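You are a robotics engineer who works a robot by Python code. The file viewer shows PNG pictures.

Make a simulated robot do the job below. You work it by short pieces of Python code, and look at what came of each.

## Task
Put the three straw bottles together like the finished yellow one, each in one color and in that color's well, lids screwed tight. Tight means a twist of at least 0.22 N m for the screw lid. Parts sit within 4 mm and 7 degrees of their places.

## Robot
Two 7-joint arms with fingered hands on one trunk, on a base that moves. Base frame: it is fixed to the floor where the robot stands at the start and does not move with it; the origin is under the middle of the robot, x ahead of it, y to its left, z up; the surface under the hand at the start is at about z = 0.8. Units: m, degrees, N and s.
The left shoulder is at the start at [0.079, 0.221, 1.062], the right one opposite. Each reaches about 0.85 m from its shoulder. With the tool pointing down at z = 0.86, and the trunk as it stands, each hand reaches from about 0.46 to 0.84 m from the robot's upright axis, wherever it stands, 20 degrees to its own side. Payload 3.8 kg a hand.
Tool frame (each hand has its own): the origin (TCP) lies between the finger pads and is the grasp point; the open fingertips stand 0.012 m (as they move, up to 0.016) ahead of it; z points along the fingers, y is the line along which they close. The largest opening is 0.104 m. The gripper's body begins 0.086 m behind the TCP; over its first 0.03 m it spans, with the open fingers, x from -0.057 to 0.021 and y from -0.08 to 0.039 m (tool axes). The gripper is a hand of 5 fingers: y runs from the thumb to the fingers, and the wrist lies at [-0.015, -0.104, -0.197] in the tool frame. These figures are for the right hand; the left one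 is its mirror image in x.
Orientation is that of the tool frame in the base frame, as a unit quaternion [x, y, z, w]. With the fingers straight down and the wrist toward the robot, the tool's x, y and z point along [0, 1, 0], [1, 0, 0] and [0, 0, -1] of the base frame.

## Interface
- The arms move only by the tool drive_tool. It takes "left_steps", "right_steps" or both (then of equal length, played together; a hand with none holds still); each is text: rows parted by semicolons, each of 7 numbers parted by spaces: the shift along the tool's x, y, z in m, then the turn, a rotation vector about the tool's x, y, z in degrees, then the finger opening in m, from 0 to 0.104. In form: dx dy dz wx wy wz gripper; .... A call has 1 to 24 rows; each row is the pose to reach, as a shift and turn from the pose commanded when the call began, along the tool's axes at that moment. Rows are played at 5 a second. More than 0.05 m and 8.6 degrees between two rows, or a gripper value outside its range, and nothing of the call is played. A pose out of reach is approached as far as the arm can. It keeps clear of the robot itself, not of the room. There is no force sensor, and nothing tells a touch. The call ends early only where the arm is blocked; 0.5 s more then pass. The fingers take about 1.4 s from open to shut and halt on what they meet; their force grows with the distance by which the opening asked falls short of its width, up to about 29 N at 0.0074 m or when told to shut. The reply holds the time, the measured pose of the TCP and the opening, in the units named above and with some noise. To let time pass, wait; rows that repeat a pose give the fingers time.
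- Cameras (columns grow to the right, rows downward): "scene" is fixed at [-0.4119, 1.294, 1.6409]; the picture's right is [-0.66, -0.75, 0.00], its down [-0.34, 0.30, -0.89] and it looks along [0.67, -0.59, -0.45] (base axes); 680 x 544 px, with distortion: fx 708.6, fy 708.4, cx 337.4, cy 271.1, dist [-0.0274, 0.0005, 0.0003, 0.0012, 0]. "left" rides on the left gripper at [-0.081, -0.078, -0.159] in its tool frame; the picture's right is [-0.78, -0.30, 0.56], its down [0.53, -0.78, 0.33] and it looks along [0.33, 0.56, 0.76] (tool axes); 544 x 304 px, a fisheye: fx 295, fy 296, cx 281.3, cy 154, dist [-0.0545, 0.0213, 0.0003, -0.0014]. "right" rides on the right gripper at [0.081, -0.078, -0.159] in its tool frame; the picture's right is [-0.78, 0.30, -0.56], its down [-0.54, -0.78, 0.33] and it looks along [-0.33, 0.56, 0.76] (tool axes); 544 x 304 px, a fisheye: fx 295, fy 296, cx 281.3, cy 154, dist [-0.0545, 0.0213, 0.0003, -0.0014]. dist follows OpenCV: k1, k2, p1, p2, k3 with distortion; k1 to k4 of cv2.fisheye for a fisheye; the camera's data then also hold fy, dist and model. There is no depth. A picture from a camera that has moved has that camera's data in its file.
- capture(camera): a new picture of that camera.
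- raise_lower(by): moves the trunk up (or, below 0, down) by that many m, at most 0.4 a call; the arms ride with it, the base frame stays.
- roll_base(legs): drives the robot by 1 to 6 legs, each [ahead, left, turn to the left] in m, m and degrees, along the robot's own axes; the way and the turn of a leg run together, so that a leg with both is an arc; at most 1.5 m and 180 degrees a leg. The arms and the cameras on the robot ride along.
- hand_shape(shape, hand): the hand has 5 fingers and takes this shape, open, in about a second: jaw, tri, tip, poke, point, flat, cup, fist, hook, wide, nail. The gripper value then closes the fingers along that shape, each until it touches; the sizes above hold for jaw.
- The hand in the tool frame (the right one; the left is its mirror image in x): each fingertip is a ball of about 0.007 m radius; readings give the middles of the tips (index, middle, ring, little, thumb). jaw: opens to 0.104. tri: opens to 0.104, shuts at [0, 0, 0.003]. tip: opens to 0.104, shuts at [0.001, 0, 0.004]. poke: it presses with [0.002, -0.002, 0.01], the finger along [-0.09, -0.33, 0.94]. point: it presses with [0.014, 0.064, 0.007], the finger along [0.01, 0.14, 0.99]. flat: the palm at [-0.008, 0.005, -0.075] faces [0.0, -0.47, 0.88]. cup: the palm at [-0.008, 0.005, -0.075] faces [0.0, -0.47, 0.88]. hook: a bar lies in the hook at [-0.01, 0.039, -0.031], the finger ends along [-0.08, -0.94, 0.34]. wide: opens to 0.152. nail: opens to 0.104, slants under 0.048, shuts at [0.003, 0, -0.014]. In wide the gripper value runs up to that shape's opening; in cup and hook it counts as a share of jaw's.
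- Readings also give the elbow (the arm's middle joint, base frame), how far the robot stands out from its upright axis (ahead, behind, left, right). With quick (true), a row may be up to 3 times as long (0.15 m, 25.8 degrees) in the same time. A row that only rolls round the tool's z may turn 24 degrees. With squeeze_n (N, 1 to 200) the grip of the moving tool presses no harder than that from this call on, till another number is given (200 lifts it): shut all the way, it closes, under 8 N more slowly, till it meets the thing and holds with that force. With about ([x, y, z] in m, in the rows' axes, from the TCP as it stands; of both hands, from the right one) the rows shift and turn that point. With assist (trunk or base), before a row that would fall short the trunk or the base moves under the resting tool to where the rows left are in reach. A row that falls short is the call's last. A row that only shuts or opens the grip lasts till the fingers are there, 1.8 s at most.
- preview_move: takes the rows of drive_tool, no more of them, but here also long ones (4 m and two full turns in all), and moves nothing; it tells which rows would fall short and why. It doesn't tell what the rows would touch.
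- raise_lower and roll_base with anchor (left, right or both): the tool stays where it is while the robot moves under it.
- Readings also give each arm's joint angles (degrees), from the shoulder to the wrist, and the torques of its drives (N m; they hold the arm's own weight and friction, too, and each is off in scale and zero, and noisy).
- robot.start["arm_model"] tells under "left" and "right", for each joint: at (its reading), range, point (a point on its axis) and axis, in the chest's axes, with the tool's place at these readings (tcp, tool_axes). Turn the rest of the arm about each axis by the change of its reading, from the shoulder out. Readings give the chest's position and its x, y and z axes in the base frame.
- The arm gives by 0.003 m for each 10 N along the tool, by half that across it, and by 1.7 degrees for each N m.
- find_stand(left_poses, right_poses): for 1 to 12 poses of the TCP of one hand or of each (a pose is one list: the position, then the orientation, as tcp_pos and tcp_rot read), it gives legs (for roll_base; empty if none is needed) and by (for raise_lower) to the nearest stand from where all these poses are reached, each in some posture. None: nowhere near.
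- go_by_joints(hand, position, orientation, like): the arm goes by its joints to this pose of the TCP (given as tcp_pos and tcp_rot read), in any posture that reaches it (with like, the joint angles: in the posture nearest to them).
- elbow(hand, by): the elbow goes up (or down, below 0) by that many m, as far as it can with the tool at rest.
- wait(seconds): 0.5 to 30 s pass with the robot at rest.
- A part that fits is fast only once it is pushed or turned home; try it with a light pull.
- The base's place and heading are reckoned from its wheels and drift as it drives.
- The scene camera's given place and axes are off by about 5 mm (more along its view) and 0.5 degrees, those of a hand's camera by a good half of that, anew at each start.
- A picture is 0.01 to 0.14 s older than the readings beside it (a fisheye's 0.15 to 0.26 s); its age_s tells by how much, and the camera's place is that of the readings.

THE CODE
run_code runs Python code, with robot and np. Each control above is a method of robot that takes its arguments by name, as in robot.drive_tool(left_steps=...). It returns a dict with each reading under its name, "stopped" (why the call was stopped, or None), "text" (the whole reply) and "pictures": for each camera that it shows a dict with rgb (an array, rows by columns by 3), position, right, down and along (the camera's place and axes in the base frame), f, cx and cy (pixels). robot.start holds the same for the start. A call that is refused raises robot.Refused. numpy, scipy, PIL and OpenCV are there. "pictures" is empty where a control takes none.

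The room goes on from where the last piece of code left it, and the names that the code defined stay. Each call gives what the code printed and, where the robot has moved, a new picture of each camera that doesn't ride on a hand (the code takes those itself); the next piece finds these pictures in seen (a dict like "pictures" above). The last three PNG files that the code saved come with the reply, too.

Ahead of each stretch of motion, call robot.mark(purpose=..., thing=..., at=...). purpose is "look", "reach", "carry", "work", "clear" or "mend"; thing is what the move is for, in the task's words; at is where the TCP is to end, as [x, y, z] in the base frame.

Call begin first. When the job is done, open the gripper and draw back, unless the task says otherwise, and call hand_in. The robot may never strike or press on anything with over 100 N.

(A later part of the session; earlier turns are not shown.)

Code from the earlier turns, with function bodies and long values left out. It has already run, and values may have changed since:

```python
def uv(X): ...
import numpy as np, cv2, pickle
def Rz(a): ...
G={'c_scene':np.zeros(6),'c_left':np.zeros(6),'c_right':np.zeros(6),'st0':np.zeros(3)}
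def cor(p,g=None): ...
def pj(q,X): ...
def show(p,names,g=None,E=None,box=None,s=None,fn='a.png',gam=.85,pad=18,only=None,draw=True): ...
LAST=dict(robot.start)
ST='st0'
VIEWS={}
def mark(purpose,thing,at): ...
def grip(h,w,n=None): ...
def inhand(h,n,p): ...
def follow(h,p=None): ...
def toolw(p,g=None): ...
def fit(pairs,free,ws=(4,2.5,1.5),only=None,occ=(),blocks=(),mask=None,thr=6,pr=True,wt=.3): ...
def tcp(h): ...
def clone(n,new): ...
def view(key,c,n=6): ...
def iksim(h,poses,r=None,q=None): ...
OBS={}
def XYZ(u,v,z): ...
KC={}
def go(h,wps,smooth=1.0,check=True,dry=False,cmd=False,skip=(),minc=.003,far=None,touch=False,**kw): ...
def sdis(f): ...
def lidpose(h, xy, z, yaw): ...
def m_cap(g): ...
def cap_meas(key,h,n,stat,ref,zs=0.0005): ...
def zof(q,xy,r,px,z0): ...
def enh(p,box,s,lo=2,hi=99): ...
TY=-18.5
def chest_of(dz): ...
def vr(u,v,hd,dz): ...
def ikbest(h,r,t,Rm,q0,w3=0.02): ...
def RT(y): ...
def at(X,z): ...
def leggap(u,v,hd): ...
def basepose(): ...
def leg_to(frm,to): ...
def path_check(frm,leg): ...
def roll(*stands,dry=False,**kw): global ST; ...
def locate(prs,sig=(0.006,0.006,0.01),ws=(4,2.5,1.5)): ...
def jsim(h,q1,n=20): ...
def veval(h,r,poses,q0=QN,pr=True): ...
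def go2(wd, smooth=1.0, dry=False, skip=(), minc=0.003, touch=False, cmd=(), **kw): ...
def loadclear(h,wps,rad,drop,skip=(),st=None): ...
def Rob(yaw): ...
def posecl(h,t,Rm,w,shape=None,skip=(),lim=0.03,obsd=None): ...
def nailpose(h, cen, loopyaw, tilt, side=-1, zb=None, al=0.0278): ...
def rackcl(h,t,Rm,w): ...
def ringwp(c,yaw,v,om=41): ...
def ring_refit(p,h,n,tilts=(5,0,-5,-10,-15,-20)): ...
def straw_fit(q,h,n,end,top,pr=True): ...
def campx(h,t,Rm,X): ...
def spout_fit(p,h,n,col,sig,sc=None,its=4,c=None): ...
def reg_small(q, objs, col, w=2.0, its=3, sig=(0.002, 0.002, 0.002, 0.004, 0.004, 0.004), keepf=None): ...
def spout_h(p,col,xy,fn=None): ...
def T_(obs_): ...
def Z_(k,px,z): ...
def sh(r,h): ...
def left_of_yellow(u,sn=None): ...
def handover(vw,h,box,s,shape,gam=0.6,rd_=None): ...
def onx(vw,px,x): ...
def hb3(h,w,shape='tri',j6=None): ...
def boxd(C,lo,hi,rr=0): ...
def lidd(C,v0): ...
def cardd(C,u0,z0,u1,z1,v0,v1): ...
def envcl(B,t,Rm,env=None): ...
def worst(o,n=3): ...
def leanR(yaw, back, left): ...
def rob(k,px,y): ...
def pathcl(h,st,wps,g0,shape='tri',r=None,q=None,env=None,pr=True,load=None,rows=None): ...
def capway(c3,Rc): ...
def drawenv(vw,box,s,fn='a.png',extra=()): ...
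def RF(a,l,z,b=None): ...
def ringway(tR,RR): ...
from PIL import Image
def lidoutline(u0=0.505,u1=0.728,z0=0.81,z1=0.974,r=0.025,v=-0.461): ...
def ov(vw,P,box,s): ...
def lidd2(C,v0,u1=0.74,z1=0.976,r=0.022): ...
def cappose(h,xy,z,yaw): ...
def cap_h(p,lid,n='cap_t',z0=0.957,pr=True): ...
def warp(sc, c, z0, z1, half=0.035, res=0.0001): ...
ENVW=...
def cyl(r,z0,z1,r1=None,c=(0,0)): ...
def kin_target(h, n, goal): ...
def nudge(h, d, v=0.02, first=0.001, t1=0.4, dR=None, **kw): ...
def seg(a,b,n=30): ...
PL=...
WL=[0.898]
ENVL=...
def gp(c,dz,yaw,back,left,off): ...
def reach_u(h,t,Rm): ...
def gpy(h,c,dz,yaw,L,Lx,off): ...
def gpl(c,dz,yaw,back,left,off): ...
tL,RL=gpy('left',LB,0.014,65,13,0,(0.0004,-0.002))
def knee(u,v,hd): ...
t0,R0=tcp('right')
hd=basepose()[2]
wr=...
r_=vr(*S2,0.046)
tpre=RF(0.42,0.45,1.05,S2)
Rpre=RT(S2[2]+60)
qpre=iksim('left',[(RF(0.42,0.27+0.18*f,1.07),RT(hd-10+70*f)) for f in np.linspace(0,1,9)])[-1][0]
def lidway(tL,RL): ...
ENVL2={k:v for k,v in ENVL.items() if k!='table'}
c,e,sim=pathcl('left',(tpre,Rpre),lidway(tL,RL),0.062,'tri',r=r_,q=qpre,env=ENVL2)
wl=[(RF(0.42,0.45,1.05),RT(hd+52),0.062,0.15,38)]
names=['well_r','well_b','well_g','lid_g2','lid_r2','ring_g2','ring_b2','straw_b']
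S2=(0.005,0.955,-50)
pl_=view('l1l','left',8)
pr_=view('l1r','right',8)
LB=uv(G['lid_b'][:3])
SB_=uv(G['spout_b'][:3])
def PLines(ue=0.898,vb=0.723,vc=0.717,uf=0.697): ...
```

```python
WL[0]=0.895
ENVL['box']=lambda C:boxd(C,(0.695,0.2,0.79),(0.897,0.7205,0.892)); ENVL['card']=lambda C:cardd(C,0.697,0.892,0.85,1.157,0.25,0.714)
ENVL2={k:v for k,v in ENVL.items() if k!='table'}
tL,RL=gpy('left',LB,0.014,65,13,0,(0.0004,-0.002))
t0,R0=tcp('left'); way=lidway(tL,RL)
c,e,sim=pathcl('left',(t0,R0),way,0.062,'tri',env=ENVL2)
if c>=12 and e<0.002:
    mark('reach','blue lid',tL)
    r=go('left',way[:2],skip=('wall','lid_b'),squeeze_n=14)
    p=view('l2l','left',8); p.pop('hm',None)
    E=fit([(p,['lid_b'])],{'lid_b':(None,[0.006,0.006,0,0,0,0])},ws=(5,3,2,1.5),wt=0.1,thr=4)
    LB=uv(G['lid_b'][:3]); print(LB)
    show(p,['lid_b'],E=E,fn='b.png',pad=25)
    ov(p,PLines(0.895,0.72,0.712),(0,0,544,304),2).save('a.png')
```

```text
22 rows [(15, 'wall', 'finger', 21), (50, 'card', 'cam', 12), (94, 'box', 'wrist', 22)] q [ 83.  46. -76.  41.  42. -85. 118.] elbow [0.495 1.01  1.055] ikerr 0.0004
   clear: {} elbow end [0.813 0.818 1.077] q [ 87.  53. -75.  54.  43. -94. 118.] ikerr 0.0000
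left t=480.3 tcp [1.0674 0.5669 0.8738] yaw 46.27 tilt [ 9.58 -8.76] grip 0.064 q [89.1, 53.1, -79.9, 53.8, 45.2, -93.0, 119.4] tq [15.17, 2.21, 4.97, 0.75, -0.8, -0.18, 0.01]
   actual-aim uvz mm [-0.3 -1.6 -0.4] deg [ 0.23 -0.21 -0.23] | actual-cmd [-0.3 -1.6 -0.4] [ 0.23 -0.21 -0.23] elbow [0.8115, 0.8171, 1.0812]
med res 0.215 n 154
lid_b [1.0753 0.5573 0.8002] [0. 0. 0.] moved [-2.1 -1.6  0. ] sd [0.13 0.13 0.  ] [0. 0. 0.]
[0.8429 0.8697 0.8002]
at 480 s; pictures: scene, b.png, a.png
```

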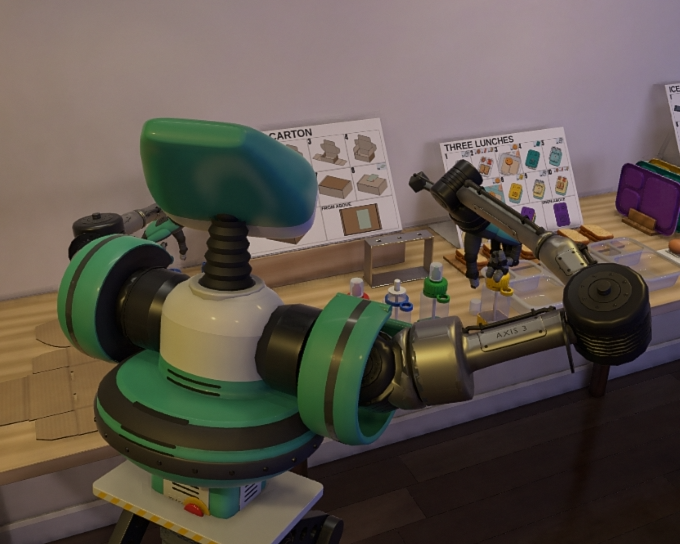

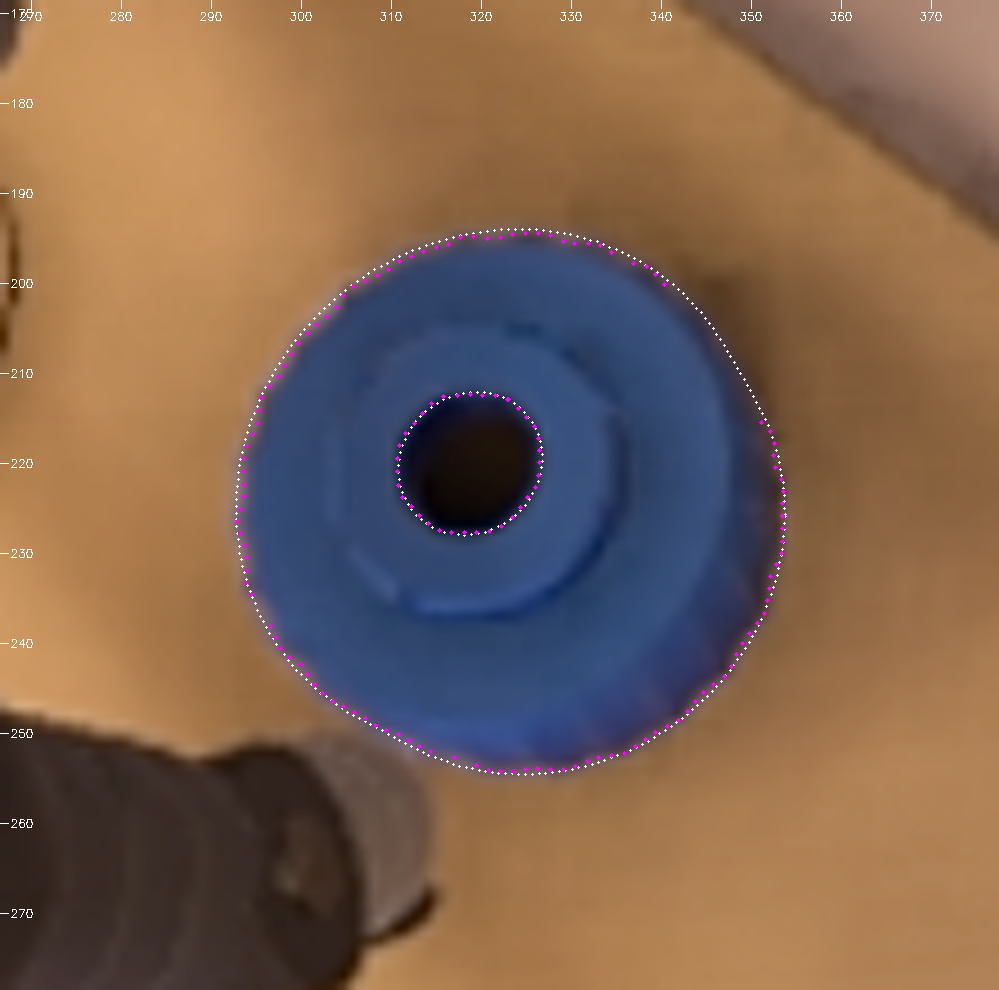

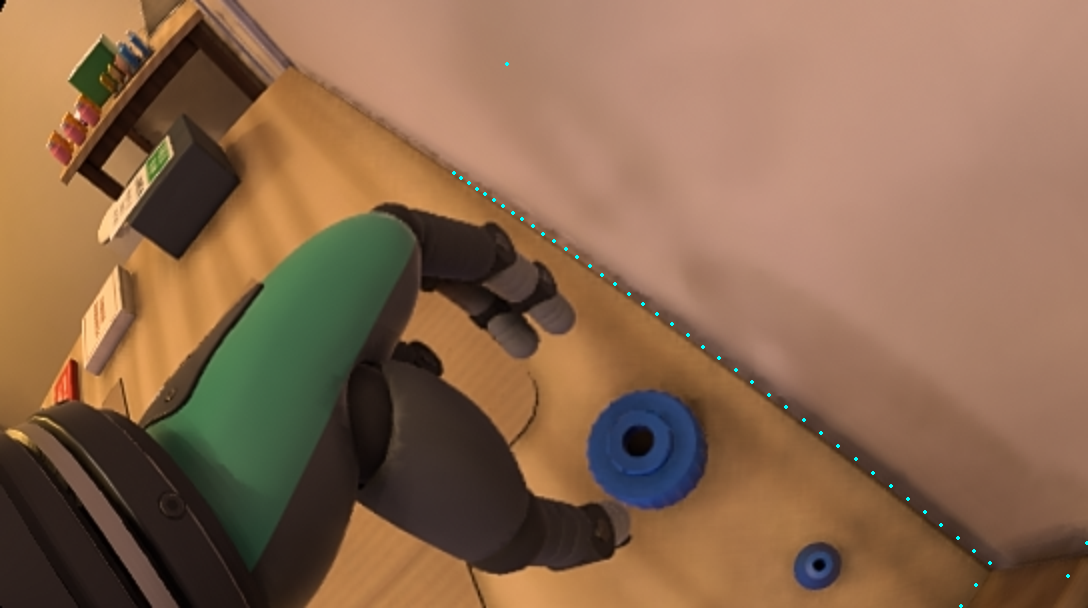

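```python
clone('lid_b','lid_bh')
E=fit([(p,['lid_bh'])],{'lid_bh':(None,[0.004,0.004,0.004,0,0,0])},ws=(3,2,1.5),wt=0.1,thr=4)
G['lid_bh']=G['lid_b'].copy()
E=fit([(p,['lid_bh']),(VIEWS['l1l'],['lid_bh'])],{'lid_bh':(None,[0.004,0.004,0.004,0,0,0])},ws=(3,2,1.5),wt=0.1,thr=4)
# the same free fit on the green lid at its hover, for comparison
for k in ('lg2','lg3','lg4'):
    v_=VIEWS[k]; print(k,v_['cam'] if 'cam' in v_ else '',toolw(v_)[0].round(3))
    clone('lid_g','lid_t')
    try: fit([(v_,['lid_t'])],{'lid_t':(None,[0.004,0.004,0.004,0,0,0])},ws=(3,2,1.5),wt=0.1,thr=4)
    except Exception as ex: print(ex)
E=fit([(p,['spout_b'])],{'spout_b':(None,[0.006,0.006,0,0,0,0])},ws=(4,3,2,1.5),wt=0.1,thr=4); SB_=uv(G['spout_b'][:3]); print(SB_)
ov(p,PLines(0.8935,0.718,0.712),(380,200,544,304),7).save('a.png')
```

```text
med res 0.170 n 156
lid_bh [1.0755 0.5579 0.7983] [0. 0. 0.] moved [ 0.2  0.6 -1.9] sd [0.16 0.33 0.89] [0. 0. 0.]
med res 0.293 n 237
lid_bh [1.0754 0.5576 0.7994] [0. 0. 0.] moved [ 0.1  0.3 -0.8] sd [0.14 0.22 0.61] [0. 0. 0.]
lg2 left [0.545 0.598 0.86 ]
med res 0.151 n 178
lid_t [0.5428 0.5992 0.7992] [0. 0. 0.] moved [ 0.4  0.3 -1. ] sd [0.31 0.25 0.68] [0. 0. 0.]
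lg3 left [0.545 0.597 0.815]
med res 0.136 n 154
lid_t [0.5428 0.5991 0.7995] [0. 0. 0.] moved [ 0.4  0.2 -0.7] sd [0.33 0.21 0.55] [0. 0. 0.]
lg4 left [0.544 0.597 0.816]
med res 0.156 n 153
lid_t [0.5423 0.5988 0.8004] [0. 0. 0.] moved [-0.1 -0.1  0.2] sd [0.33 0.22 0.56] [0. 0. 0.]
med res 0.450 n 84
spout_b [1.0547 0.4722 0.8002] [0. 0. 0.] moved [-1.6 -1.8  0. ] sd [0.19 0.21 0.  ] [0. 0. 0.]
[0.8504 0.7824 0.8002]
at 480 s; pictures: a.png
```

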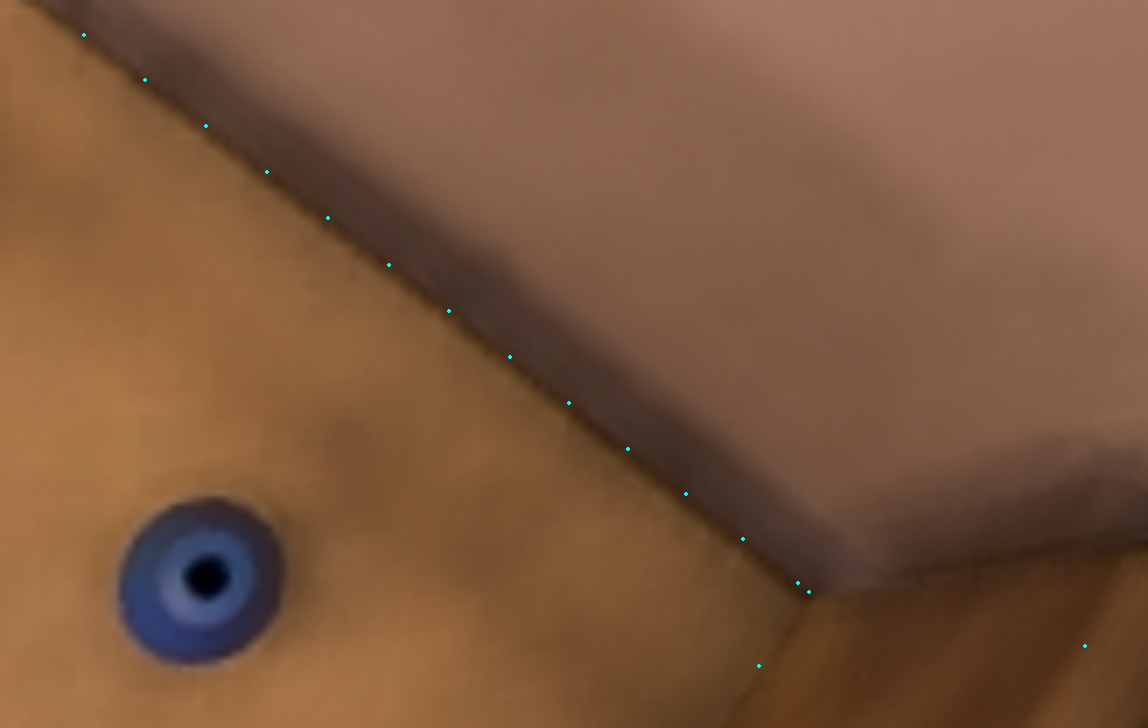

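```python
G['lid_bh']=np.r_[1.0754,0.5575,0.7998,0,0,0]; LB=uv(G['lid_bh'][:3]); WL[0]=0.8935
tL,RL=gpy('left',LB,0.0138,65,13,0,(0.0004,-0.002))
way=[(tL+XYZ(-0.001,0.0005,0.024),RL,0.062,0.07),(tL,RL,None,0.04)]
c,e,sim=pathcl('left',tcp('left'),way,0.062,'tri',env=ENVL2)
r=go('left',way,skip=('wall','lid_b'),far=False)
p=view('l3l','left',8); p.pop('hm',None)
E=fit([(p,['lid_bh'])],{'lid_bh':(None,[0.004,0.004,0.0005,0,0,0])},ws=(3,2,1.5),wt=0.1,thr=4)
t_,R_=toolw(p); print('lid side mid in tool',R_.T@(G['lid_bh'][:3]+[0,0,0.0098]-t_))
ft=np.array(LAST['left_fingertips']); print('tips rel',[(uv(t_+R_@ft[i]-G['lid_bh'][:3])*1e3).round(1) for i in (0,1,4)])
show(p,['lid_bh'],E=E,fn='b.png',pad=25)
```

```text
8 rows [(15, 'wall', 'finger', 5), (53, 'card', 'wrist', 6), (93, 'box', 'wrist', 8)] q [ 84.  46. -80.  41.  45. -84. 119.] elbow [0.495 1.008 1.06 ] ikerr 0.0002
   clear: {} elbow end [0.797 0.79  1.06 ] q [ 84.  46. -80.  41.  45. -84. 119.] ikerr 0.0002
left t=482.2 tcp [1.0771 0.5603 0.8149] yaw 46.85 tilt [ 9.37 -9.02] grip 0.0641 q [84.0, 46.6, -79.2, 41.7, 44.6, -85.0, 119.3] tq [15.6, 3.05, 3.84, 0.68, -0.7, -0.19, 0.01]
   actual-aim uvz mm [0.4 1.2 0.9] deg [-0.21 -0.04  0.35] | actual-cmd [0.3 0.3 0.6] [-0.05 -0.17  0.2 ] elbow [0.7975, 0.7909, 1.0592]
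med res 0.186 n 105
lid_bh [1.0753 0.5574 0.7996] [0. 0. 0.] moved [-0.1 -0.1 -0.2] sd [0.15 0.23 0.43] [0. 0. 0.]
lid side mid in tool [ 0.0006 -0.0034  0.0055]
tips rel [array([25.4, 33.7, 13.3]), array([11.2, 40.7,  9.5]), array([-15. , -31.7,  12.4])]
at 482 s; pictures: scene, b.png
```

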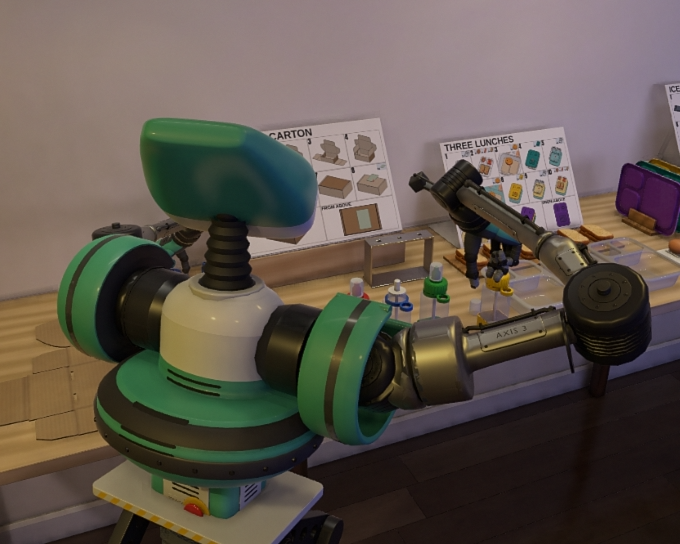

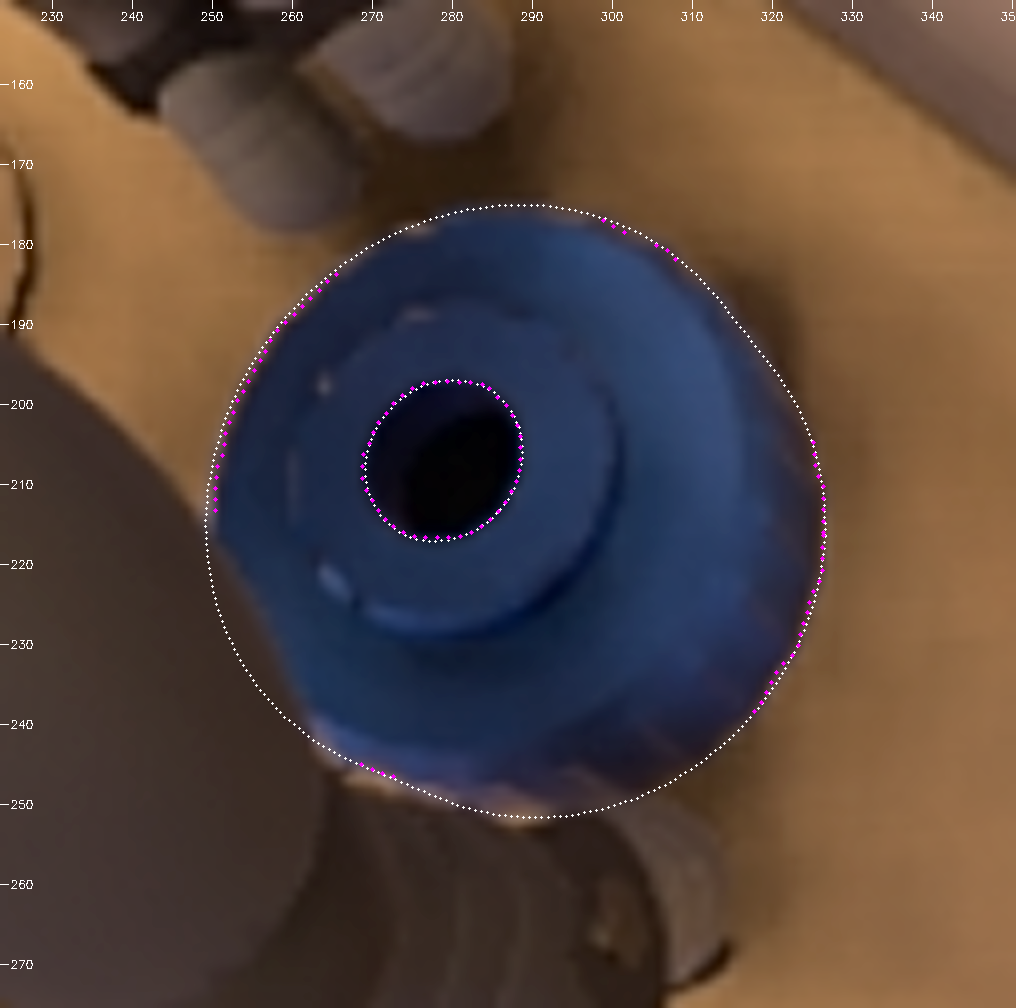

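```python
r=grip('left',0.0,14)
p=view('l4l','left',8); p.pop('hm',None)
E=fit([(p,['lid_bh'])],{'lid_bh':(None,[0.003,0.003,0.0007,0,0.03,0.03])},ws=(3,2,1.5),wt=0.1,thr=4)
inhand('left','lid_bh',p)
show(p,['lid_bh'],E=E,fn='b.png',pad=25)
# plan the way out and the spout's stand
tS,RS_=gpl(SB_,0.0148,-68,14,3,(-0.0004,-0.001))
print(worst(envcl(hb3('right',0.028,'tri'),tS,RS_,ENVL),4),reach_u('right',tS,RS_))
for st in [(0.0,0.98,35),(0.0,0.98,42),(0.0,1.0,42),(0.0,0.96,45),(0.005,0.98,50)]:
    r_=vr(*st,0.046); s_=sh(r_,'right')
    print(st,'leggap',round(leggap(*st),3),'knee',knee(*st),'dist',np.linalg.norm(reach_u('right',tS,RS_)-s_).round(3))
    veval('right',r_,[('spout',tS,RS_)],q0=np.array(LAST['right_joint angles']))
    roll(st,dry=True)
```

```text
left t=483.9 tcp [1.0772 0.5603 0.8147] yaw 46.85 tilt [ 9.37 -9.01] grip 0.0378 q [84.0, 46.6, -79.2, 41.7, 44.6, -85.0, 119.3] tq [16.07, 2.3, 4.11, 0.56, -0.76, -0.08, 0.0]
[[-0.009, 0.0241, 0.0038], [0.0075, 0.0247, 0.0045], [0.0251, -0.0074, -0.0602], [0.0362, -0.007, -0.0657], [0.0003, -0.03, 0.0037]]
med res 0.171 n 90
lid_bh [1.0773 0.5583 0.7997] [ 0.   -1.46 -0.35] moved [2.  0.9 0.1] sd [0.47 0.32 0.54] [0.   0.62 1.08]
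in hand lid_bh [ 0.002  -0.0013  0.015 ] yaw -46.17 axis [-11.77   0.65]
[(5, 'table', 'thumb'), (11, 'box', 'curl'), (15, 'wall', 'cam'), (77, 'card', 'palm')] [0.7518 0.8824 0.9885]
(0.0, 0.98, 35) leggap 0.079 knee 0.039 dist 0.589
   right spout [  98   54 -114   49   57  -71  117] 
leg [-0.004  0.025 84.62 ] gaps (legs, table edge) [0.062 0.036]
(0.0, 0.98, 42) leggap 0.086 knee 0.039 dist 0.572
   right spout [ 100   68 -114   58   54  -72  119] 
leg [-0.002  0.025 91.62 ] gaps (legs, table edge) [0.059 0.035]
(0.0, 1.0, 42) leggap 0.103 knee 0.039 dist 0.572
   right spout [ 100   70 -114   58   54  -71  118] 
leg [-0.004  0.048 91.62 ] gaps (legs, table edge) [0.067 0.033]
(0.0, 0.96, 45) leggap 0.077 knee 0.04 dist 0.567
   right spout [ 100   71 -114   60   54  -74  120] 
leg [-0.001  0.003 94.62 ] gaps (legs, table edge) [0.052 0.038]
(0.005, 0.98, 50) leggap 0.099 knee 0.039 dist 0.552
   right spout [ 102   83 -114   67   51  -73  120] 
leg [ 0.005  0.026 99.62 ] gaps (legs, table edge) [0.053 0.031]
at 484 s; pictures: scene, b.png
```

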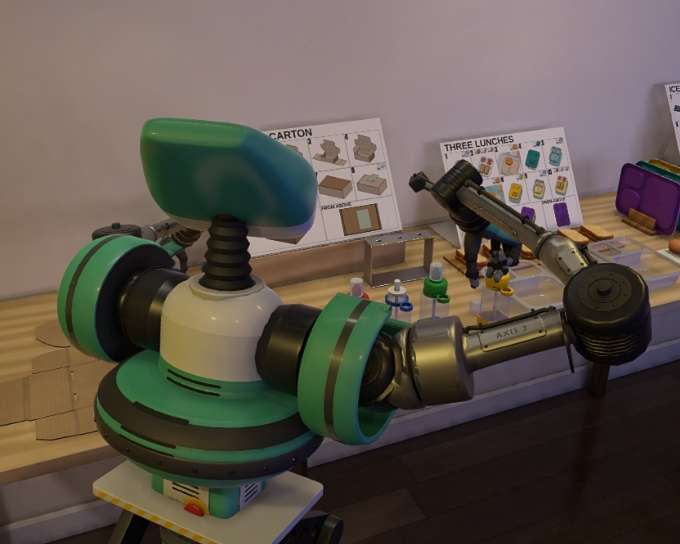

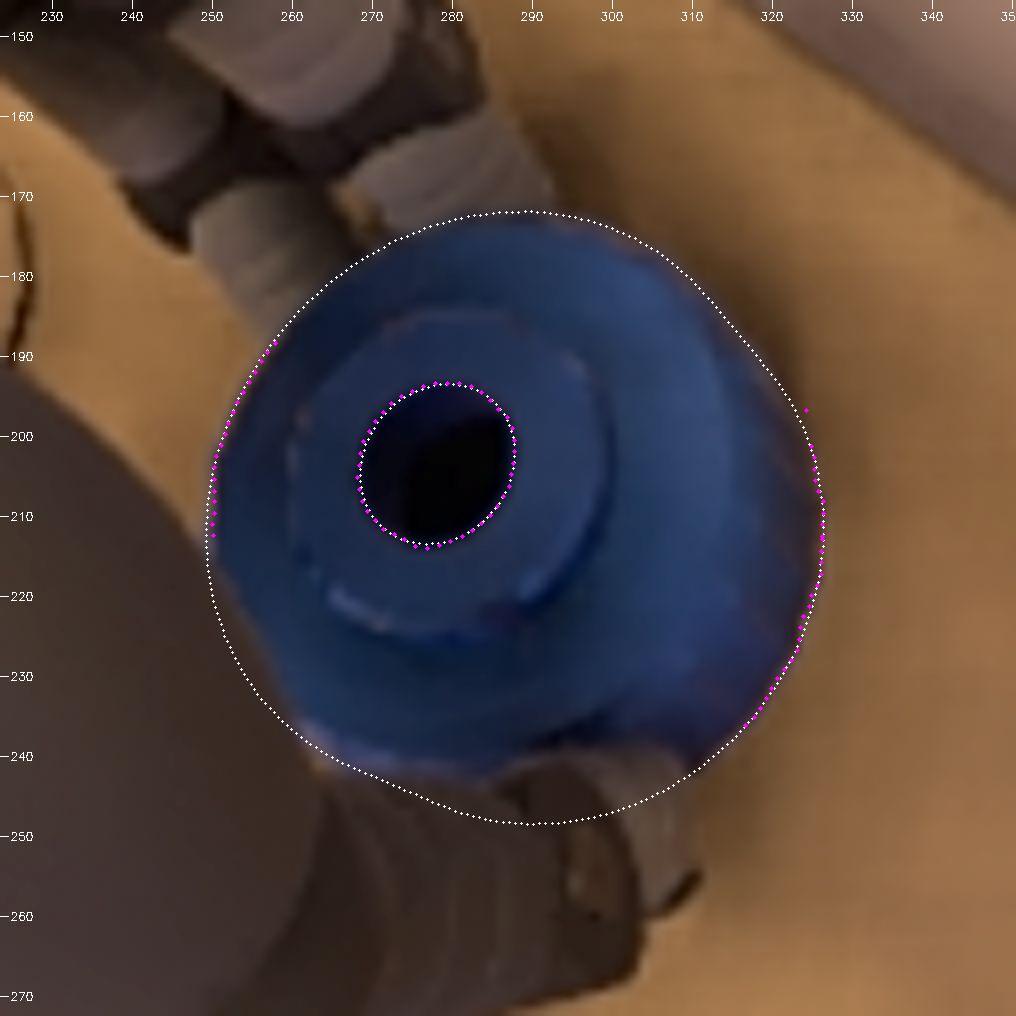

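```python
t0,R0=tcp('left'); hd=basepose()[2]; S1=(0.0,0.99,40)
print(sdis(lidpose))
Rtr=lidpose('left',[0,0],1.0,TY+hd+60)[1]; print(uv(Rtr[:,1]),uv(Rtr[:,2]))
wl=[(t0+XYZ(-0.002,0,0.025),R0,None,0.07),(t0+XYZ(-0.025,0.005,0.08),R0,None,0.14),(t0+XYZ(-0.14,0.02,0.2),Rz(-22)@R0,None,0.2,35),(RF(0.45,0.38,1.06),Rtr,None,0.2,35)]
wr=[(RF(0.41,-0.47,1.055),RT(hd-52),0.03,0.12,30)]
pathcl('left',(t0,R0),wl,0.0,'tri',env=ENVL2,load=0.04)
print(go2({'left':wl,'right':wr},dry=True,skip=('wall','lid_b')))
roll(S1,dry=True)
```

```text
HELD h [] UNPACK_SEQUENCE:3 STORE_FAST_STORE_FAST:nn, a ->B Rdown yaw call1 B op@ ->Ro0 np .degrees|self np .arctan2|self Ro0 #(1, 0) [] Ro0 #(0, 0) [] call2 call1 ->yo toolfor h np .r_ xy #0 [] xy #1 [] z BUILD_TUPLE:3 [] Rz yo call1 call3 RETURN_VALUE:
[0.9814 0.1918 0.0114] [ 0.0503 -0.1995 -0.9786]
   15 rows [(19, 'wall', 'finger', 0), (51, 'card', 'cam', 5), (95, 'box', 'wrist', 0)] q [ 109.   86.  -74.  128.   66. -105.   97.] elbow [0.462 1.202 1.132] ikerr 0.0001
   clear: {} elbow end [0.827 0.984 1.132] q [ 109.   86.  -74.  128.   66. -105.   97.] ikerr 0.0001
left 15 rows: every row is in reach
   clear: {} elbow end [-0.142  0.648  1.104] q [ 151.   96. -114.  123.   63. -105.   67.] ikerr 0.0000
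right 12 rows: every row is in reach
tcp-tcp distance [0.89 0.91 0.92 0.93 0.94 0.94 0.94 0.93 0.93 0.93 0.92 0.9  0.87 0.85 0.85]
True
leg [-0.004  0.036 89.62 ] gaps (legs, table edge) [0.064 0.034]
at 484 s; pictures: scene
```

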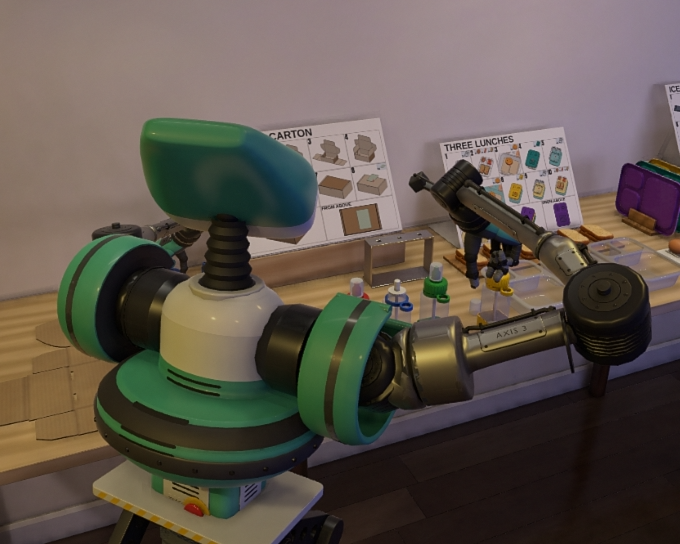

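```python
mark('carry','blue lid',wl[-1][0])
r=go2({'left':wl,'right':wr},skip=('wall','lid_b'))
OBS.pop('lid_b',None)
p=view('l5l','left',8); p.pop('hm',None); follow('left',p)
E=fit([(p,['lid_bh'])],{'lid_bh':(None,[0.003,0.003,0.002,0,0.06,0.06])},ws=(3,2,1.5),wt=0.1,thr=4)
inhand('left','lid_bh',p)
show(p,['lid_bh'],E=E,fn='b.png',pad=25)
Image.fromarray(p['rgb'].astype('uint8')).resize((1088,608)).save('a.png')
```

```text
clear: {} elbow end [0.827 0.984 1.132] q [ 109.   86.  -74.  128.   66. -105.   97.] ikerr 0.0001
   clear: {} elbow end [-0.142  0.648  1.104] q [ 151.   96. -114.  123.   63. -105.   67.] ikerr 0.0000
tcp-tcp distance [0.89 0.91 0.92 0.93 0.94 0.94 0.94 0.93 0.93 0.93 0.92 0.9  0.87 0.85 0.85]
left t=487.4 tcp [0.825  0.6315 1.0614] yaw -7.23 tilt [ -1.09 -11.89] grip 0.0373 q [99.7, 85.8, -63.3, 127.4, 65.6, -106.2, 96.5] tq [7.23, 0.13, 6.33, -0.96, -0.77, 0.1, 0.03]
   actual-aim uvz mm [0.3 0.2 1.4] elbow [0.8281, 0.9838, 1.129]
right t=487.4 tcp [0.0219 0.3533 1.0568] yaw -120.25 tilt [ 0.11 -0.08] grip 0.0314 q [146.6, 96.1, -108.3, 122.5, 63.8, -105.4, 67.7] tq [5.9, -8.51, 7.28, -0.74, -0.65, 0.26, 0.05]
   actual-aim uvz mm [0.3 1.8 1.8] elbow [-0.1436, 0.6472, 1.1058]
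med res 0.178 n 148
lid_bh [0.8233 0.6307 1.046 ] [-54.07   0.28  -0.22] moved [-0.4  0.2 -0.4] sd [0.43 0.19 0.65] [0.   0.69 0.72]
in hand lid_bh [ 0.0022 -0.0017  0.0153] yaw -46.16 axis [-12.24   0.25]
at 487 s; pictures: scene, b.png, a.png
```

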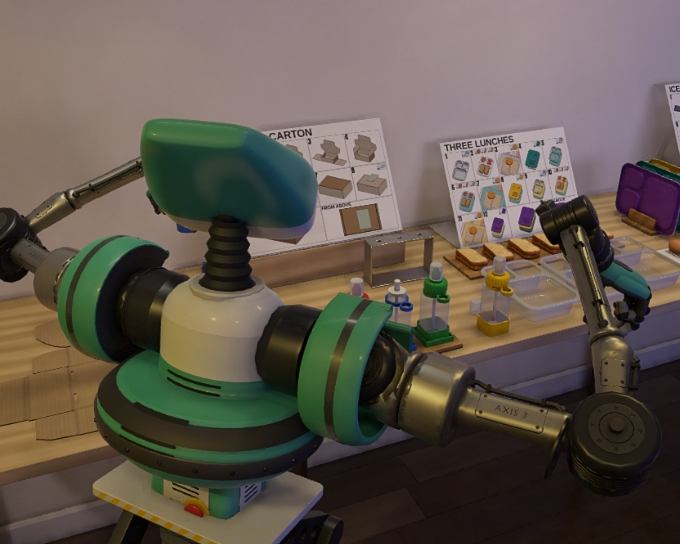

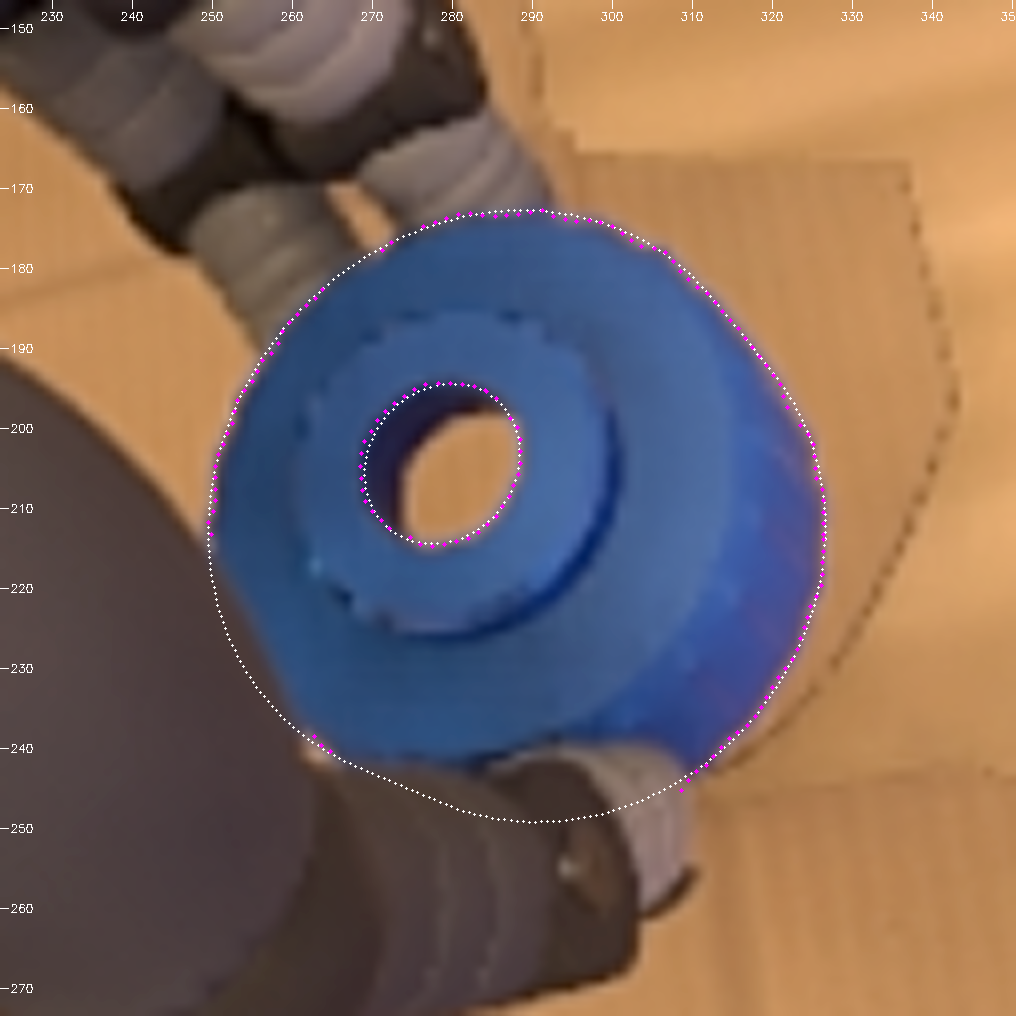

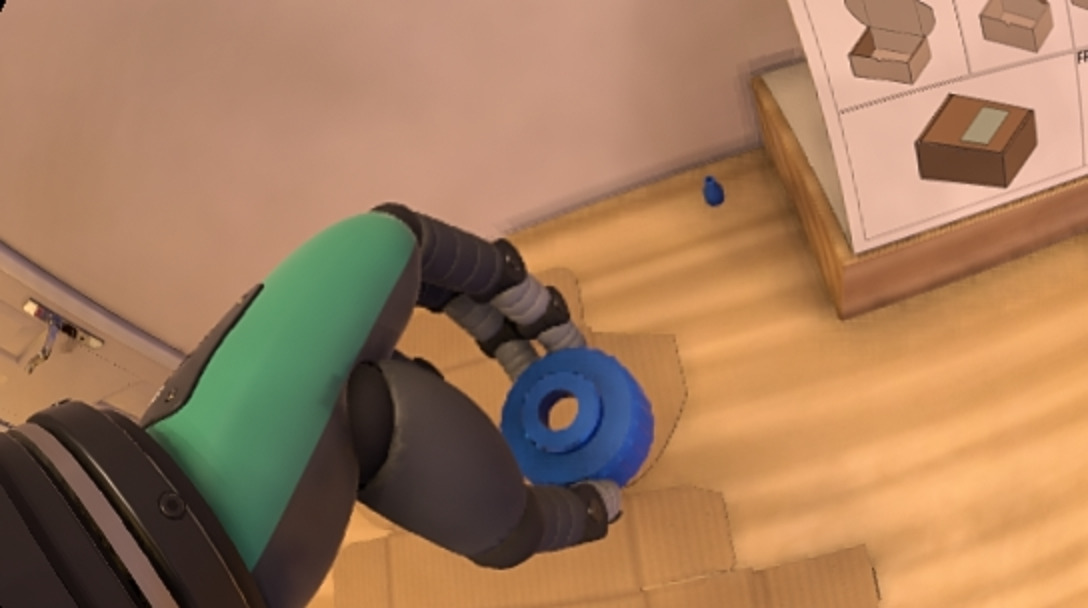

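```python
mark('reach','blue spout',tS)
r=roll(S1)
pr_=view('p1r','right',8); pl_=view('p1l','left',4); pr_.pop('hm',None)
ov(pr_,PLines(0.8935,0.718,0.712),(0,0,544,304),2).save('a.png')
Image.fromarray(pl_['rgb'].astype('uint8')).resize((1088,608)).save('b.png')
print(pj(cor(pr_),G['spout_b'][None,:3]))
```

```text
leg [-0.004  0.036 89.62 ] gaps (legs, table edge) [0.064 0.034]
now at [ 0.001  0.991 36.68 ] clock 491.8 None
[[249.8058 114.3513]]
at 492 s; pictures: scene, a.png, b.png
```

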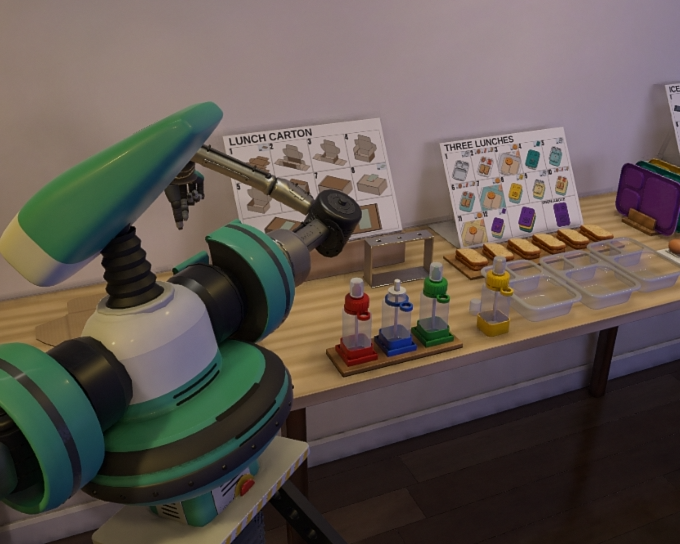

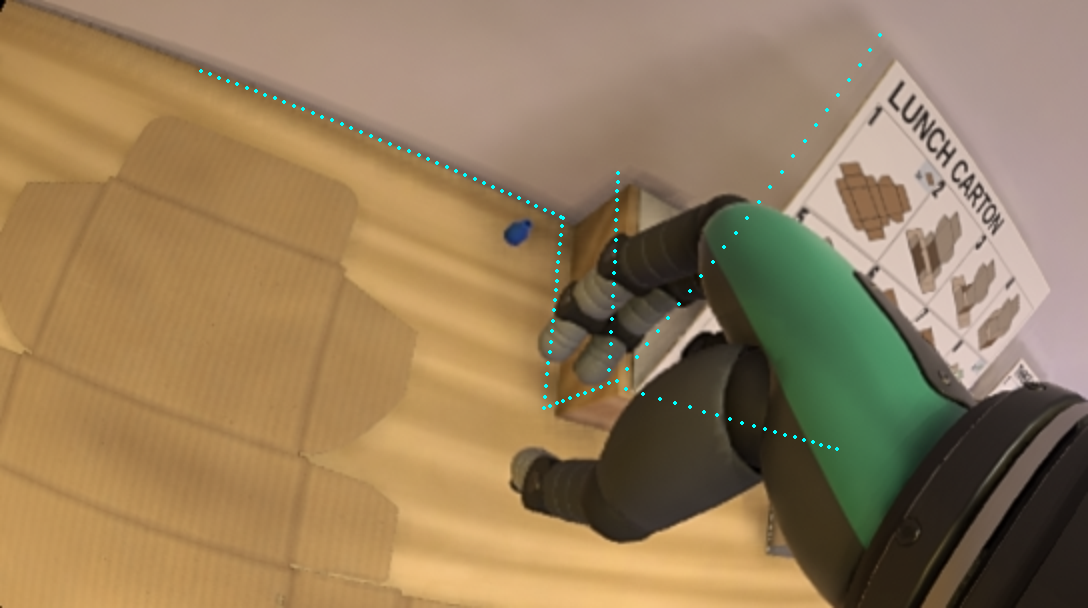

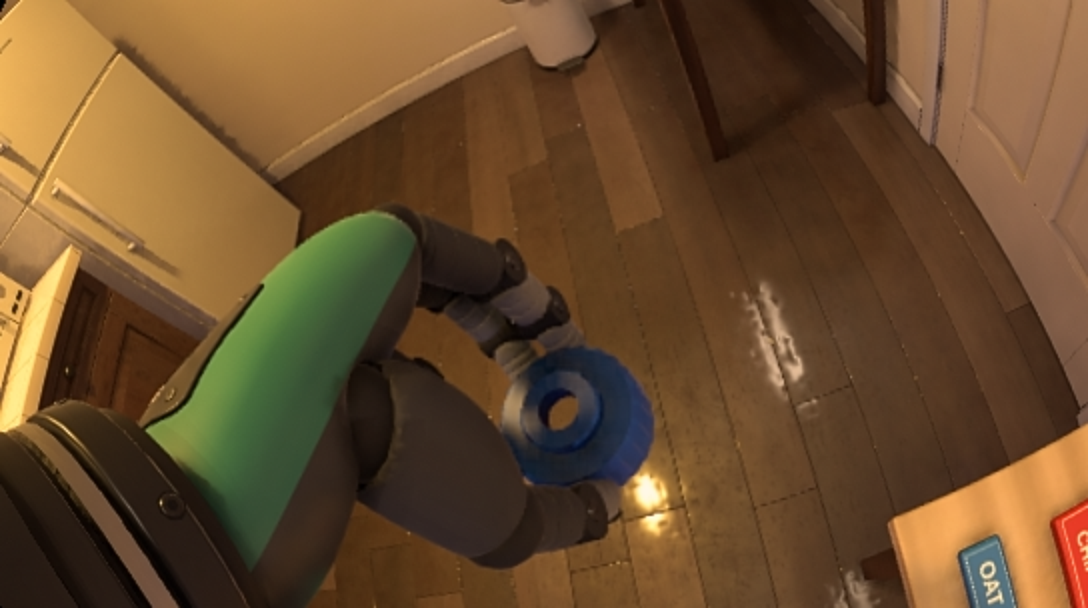

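```python
gs=G['spout_b'].copy()
# start from the spout's pixel
from scipy.optimize import least_squares
g0=G[ST].copy()
def f_(x):
    G[ST]=g0+x
    return np.r_[(pj(cor(pr_),(gs[:3]+[0,0,0.009])[None])[0]-[258.0,116.8])/0.5,x/[0.003,0.003,0.02]]
s_=least_squares(f_,np.zeros(3)); f_(s_.x); print(s_.x)
E=locate([(pr_,['spout_b'])],sig=(0.002,0.002,0.01),ws=(3,2,1.5))
KC.pop('left',None);KC.pop('right',None); print(basepose())
ov(pr_,PLines(0.8935,0.718,0.712),(60,10,480,230),3).save('a.png')
show(pr_,['spout_b'],E=E,fn='b.png',pad=10)
```

```text
[ 0.0011 -0.0002  0.0152]
med res 0.163 n 35
st7 [-0.0076  0.0091  0.016 ] [0.0012 0.0017 0.0023]
(np.float64(0.0007011947695352305), np.float64(0.9916510205942068), np.float64(37.51390450948392))
at 492 s; pictures: a.png, b.png
```

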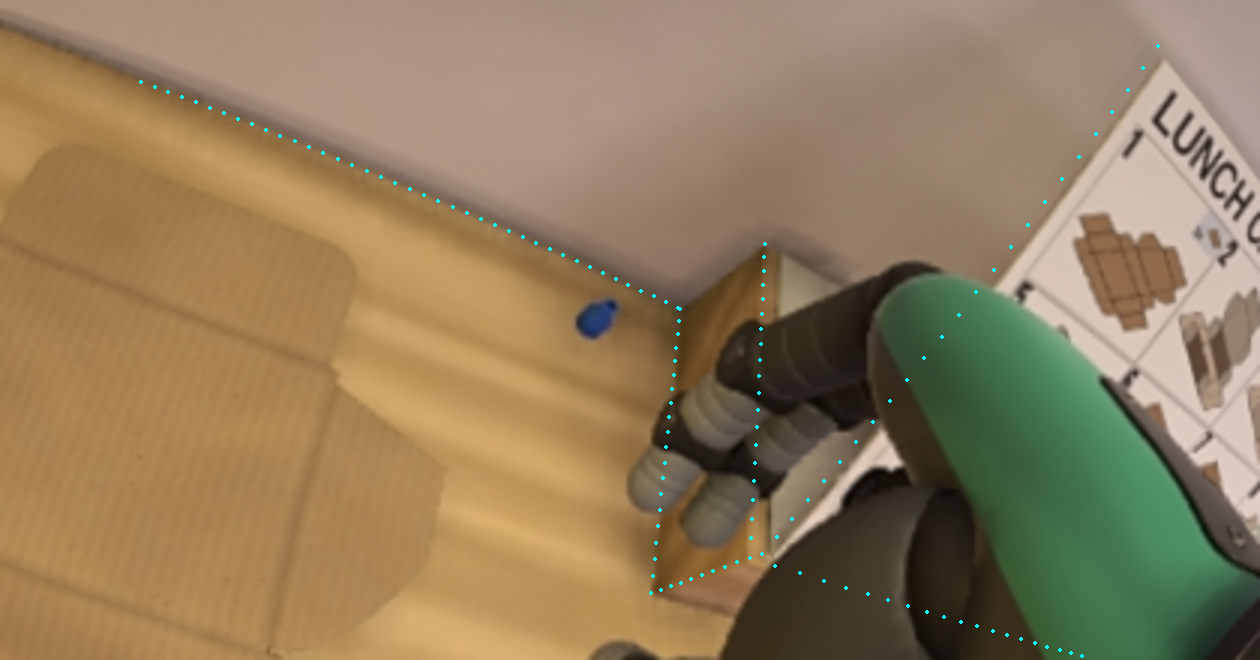

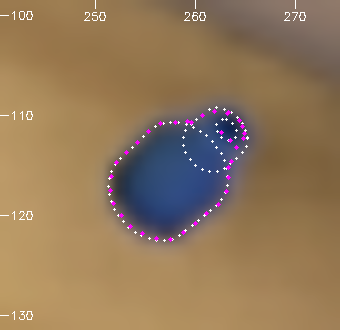

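```python
ENVL['box']=lambda C:boxd(C,(0.695,0.2,0.79),(0.897,0.7185,0.892)); ENVL['card']=lambda C:cardd(C,0.697,0.892,0.85,1.157,0.25,0.712)
ENVL2={k:v for k,v in ENVL.items() if k!='table'}
for yaw,back,left in ((-68,14,3),(-66,14,4),(-70,15,3),(-68,13,2)):
    tS,RS_=gpl(SB_,0.0148,yaw,back,left,(-0.0004,-0.001))
    print(yaw,back,left,np.degrees((RS_.T@[0,0,-1.])[:2]).round(1),worst(envcl(hb3('right',0.029,'tri'),tS,RS_,ENVL),3))
tS,RS_=gpl(SB_,0.0148,-68,14,3,(-0.0004,-0.001))
def spoutway(tS,RS_):
    return [(tS+XYZ(-0.09,0.045,0.165),leanR(-52,11,2),0.03,0.18,38),(tS+XYZ(-0.01,0.012,0.06),RS_,0.03,0.1,30),(tS+XYZ(-0.001,0.002,0.028),RS_,0.03,0.06),(tS,RS_,0.03,0.04)]
way=spoutway(tS,RS_); t0,R0=tcp('right')
c,e,sim=pathcl('right',(t0,R0),way,0.03,'tri',env=dict(ENVL2,**ENVW))
c2,e2,sim=pathcl('right',(t0,R0),way[:2],0.03,'tri',env=dict(ENVL2,**ENVW))
if c2>=15 and e<0.002:
    mark('reach','blue spout',tS)
    r=go('right',way[:2],skip=('wall','spout_b','box'),squeeze_n=12)
    p=view('p2r','right',8); p.pop('hm',None)
    E=fit([(p,['spout_b'])],{'spout_b':(None,[0.006,0.006,0,0,0,0])},ws=(5,3,2,1.5),wt=0.1,thr=4)
    print(uv(G['spout_b'][:3]))
    show(p,['spout_b'],E=E,fn='b.png',pad=25)
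    ov(p,PLines(0.8935,0.718,0.712),(0,0,544,304),2).save('a.png')
```

```text
-68 14 3 [-11.7  -7.9] [(5, 'table', 'thumb'), (13, 'box', 'finger'), (15, 'wall', 'cam')]
-66 14 4 [-11.   -9.2] [(4, 'table', 'thumb'), (13, 'box', 'curl'), (16, 'wall', 'finger')]
-70 15 3 [-12.9  -7.9] [(5, 'table', 'thumb'), (13, 'box', 'finger'), (15, 'wall', 'cam')]
-68 13 2 [-11.2  -6.7] [(5, 'table', 'thumb'), (12, 'box', 'finger'), (13, 'wall', 'cam')]
   21 rows [(12, 'box', 'finger', 21), (15, 'wall', 'cam', 20), (43, 'card', 'curl', 11), (53, 'cap_rr', 'elbow', 0)] q [ 100.   59. -116.   53.   57.  -71.  118.] elbow [0.464 0.766 1.099] ikerr 0.0002
   15 rows [(25, 'wall', 'cam', 15), (28, 'box', 'finger', 15), (43, 'card', 'curl', 11), (53, 'cap_rr', 'elbow', 0)] q [ 108.   64. -116.   61.   55.  -79.  116.] elbow [0.458 0.745 1.123] ikerr 0.0000
   clear: {} elbow end [0.672 0.547 1.123] q [ 108.   64. -116.   61.   55.  -79.  116.] ikerr 0.0000
right t=495.2 tcp [1.0487 0.4854 0.8755] yaw -87.20 tilt [12.21 -7.1 ] grip 0.0313 q [109.7, 63.3, -118.5, 61.5, 56.1, -78.2, 116.3] tq [14.28, -2.14, 5.83, -2.0, -0.97, -0.18, 0.03]
   actual-aim uvz mm [ 0.3 -0.8  0.4] deg [0.09 0.03 0.13] | actual-cmd [ 0.3 -0.8  0.4] [0.09 0.03 0.13] elbow [0.6729, 0.5468, 1.1289]
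med res 0.212 n 44
spout_b [1.0548 0.4708 0.8002] [0. 0. 0.] moved [ 0.1 -1.4  0. ] sd [0.26 0.29 0.  ] [0. 0. 0.]
[0.851  0.7811 0.8002]
at 495 s; pictures: scene, b.png, a.png
```

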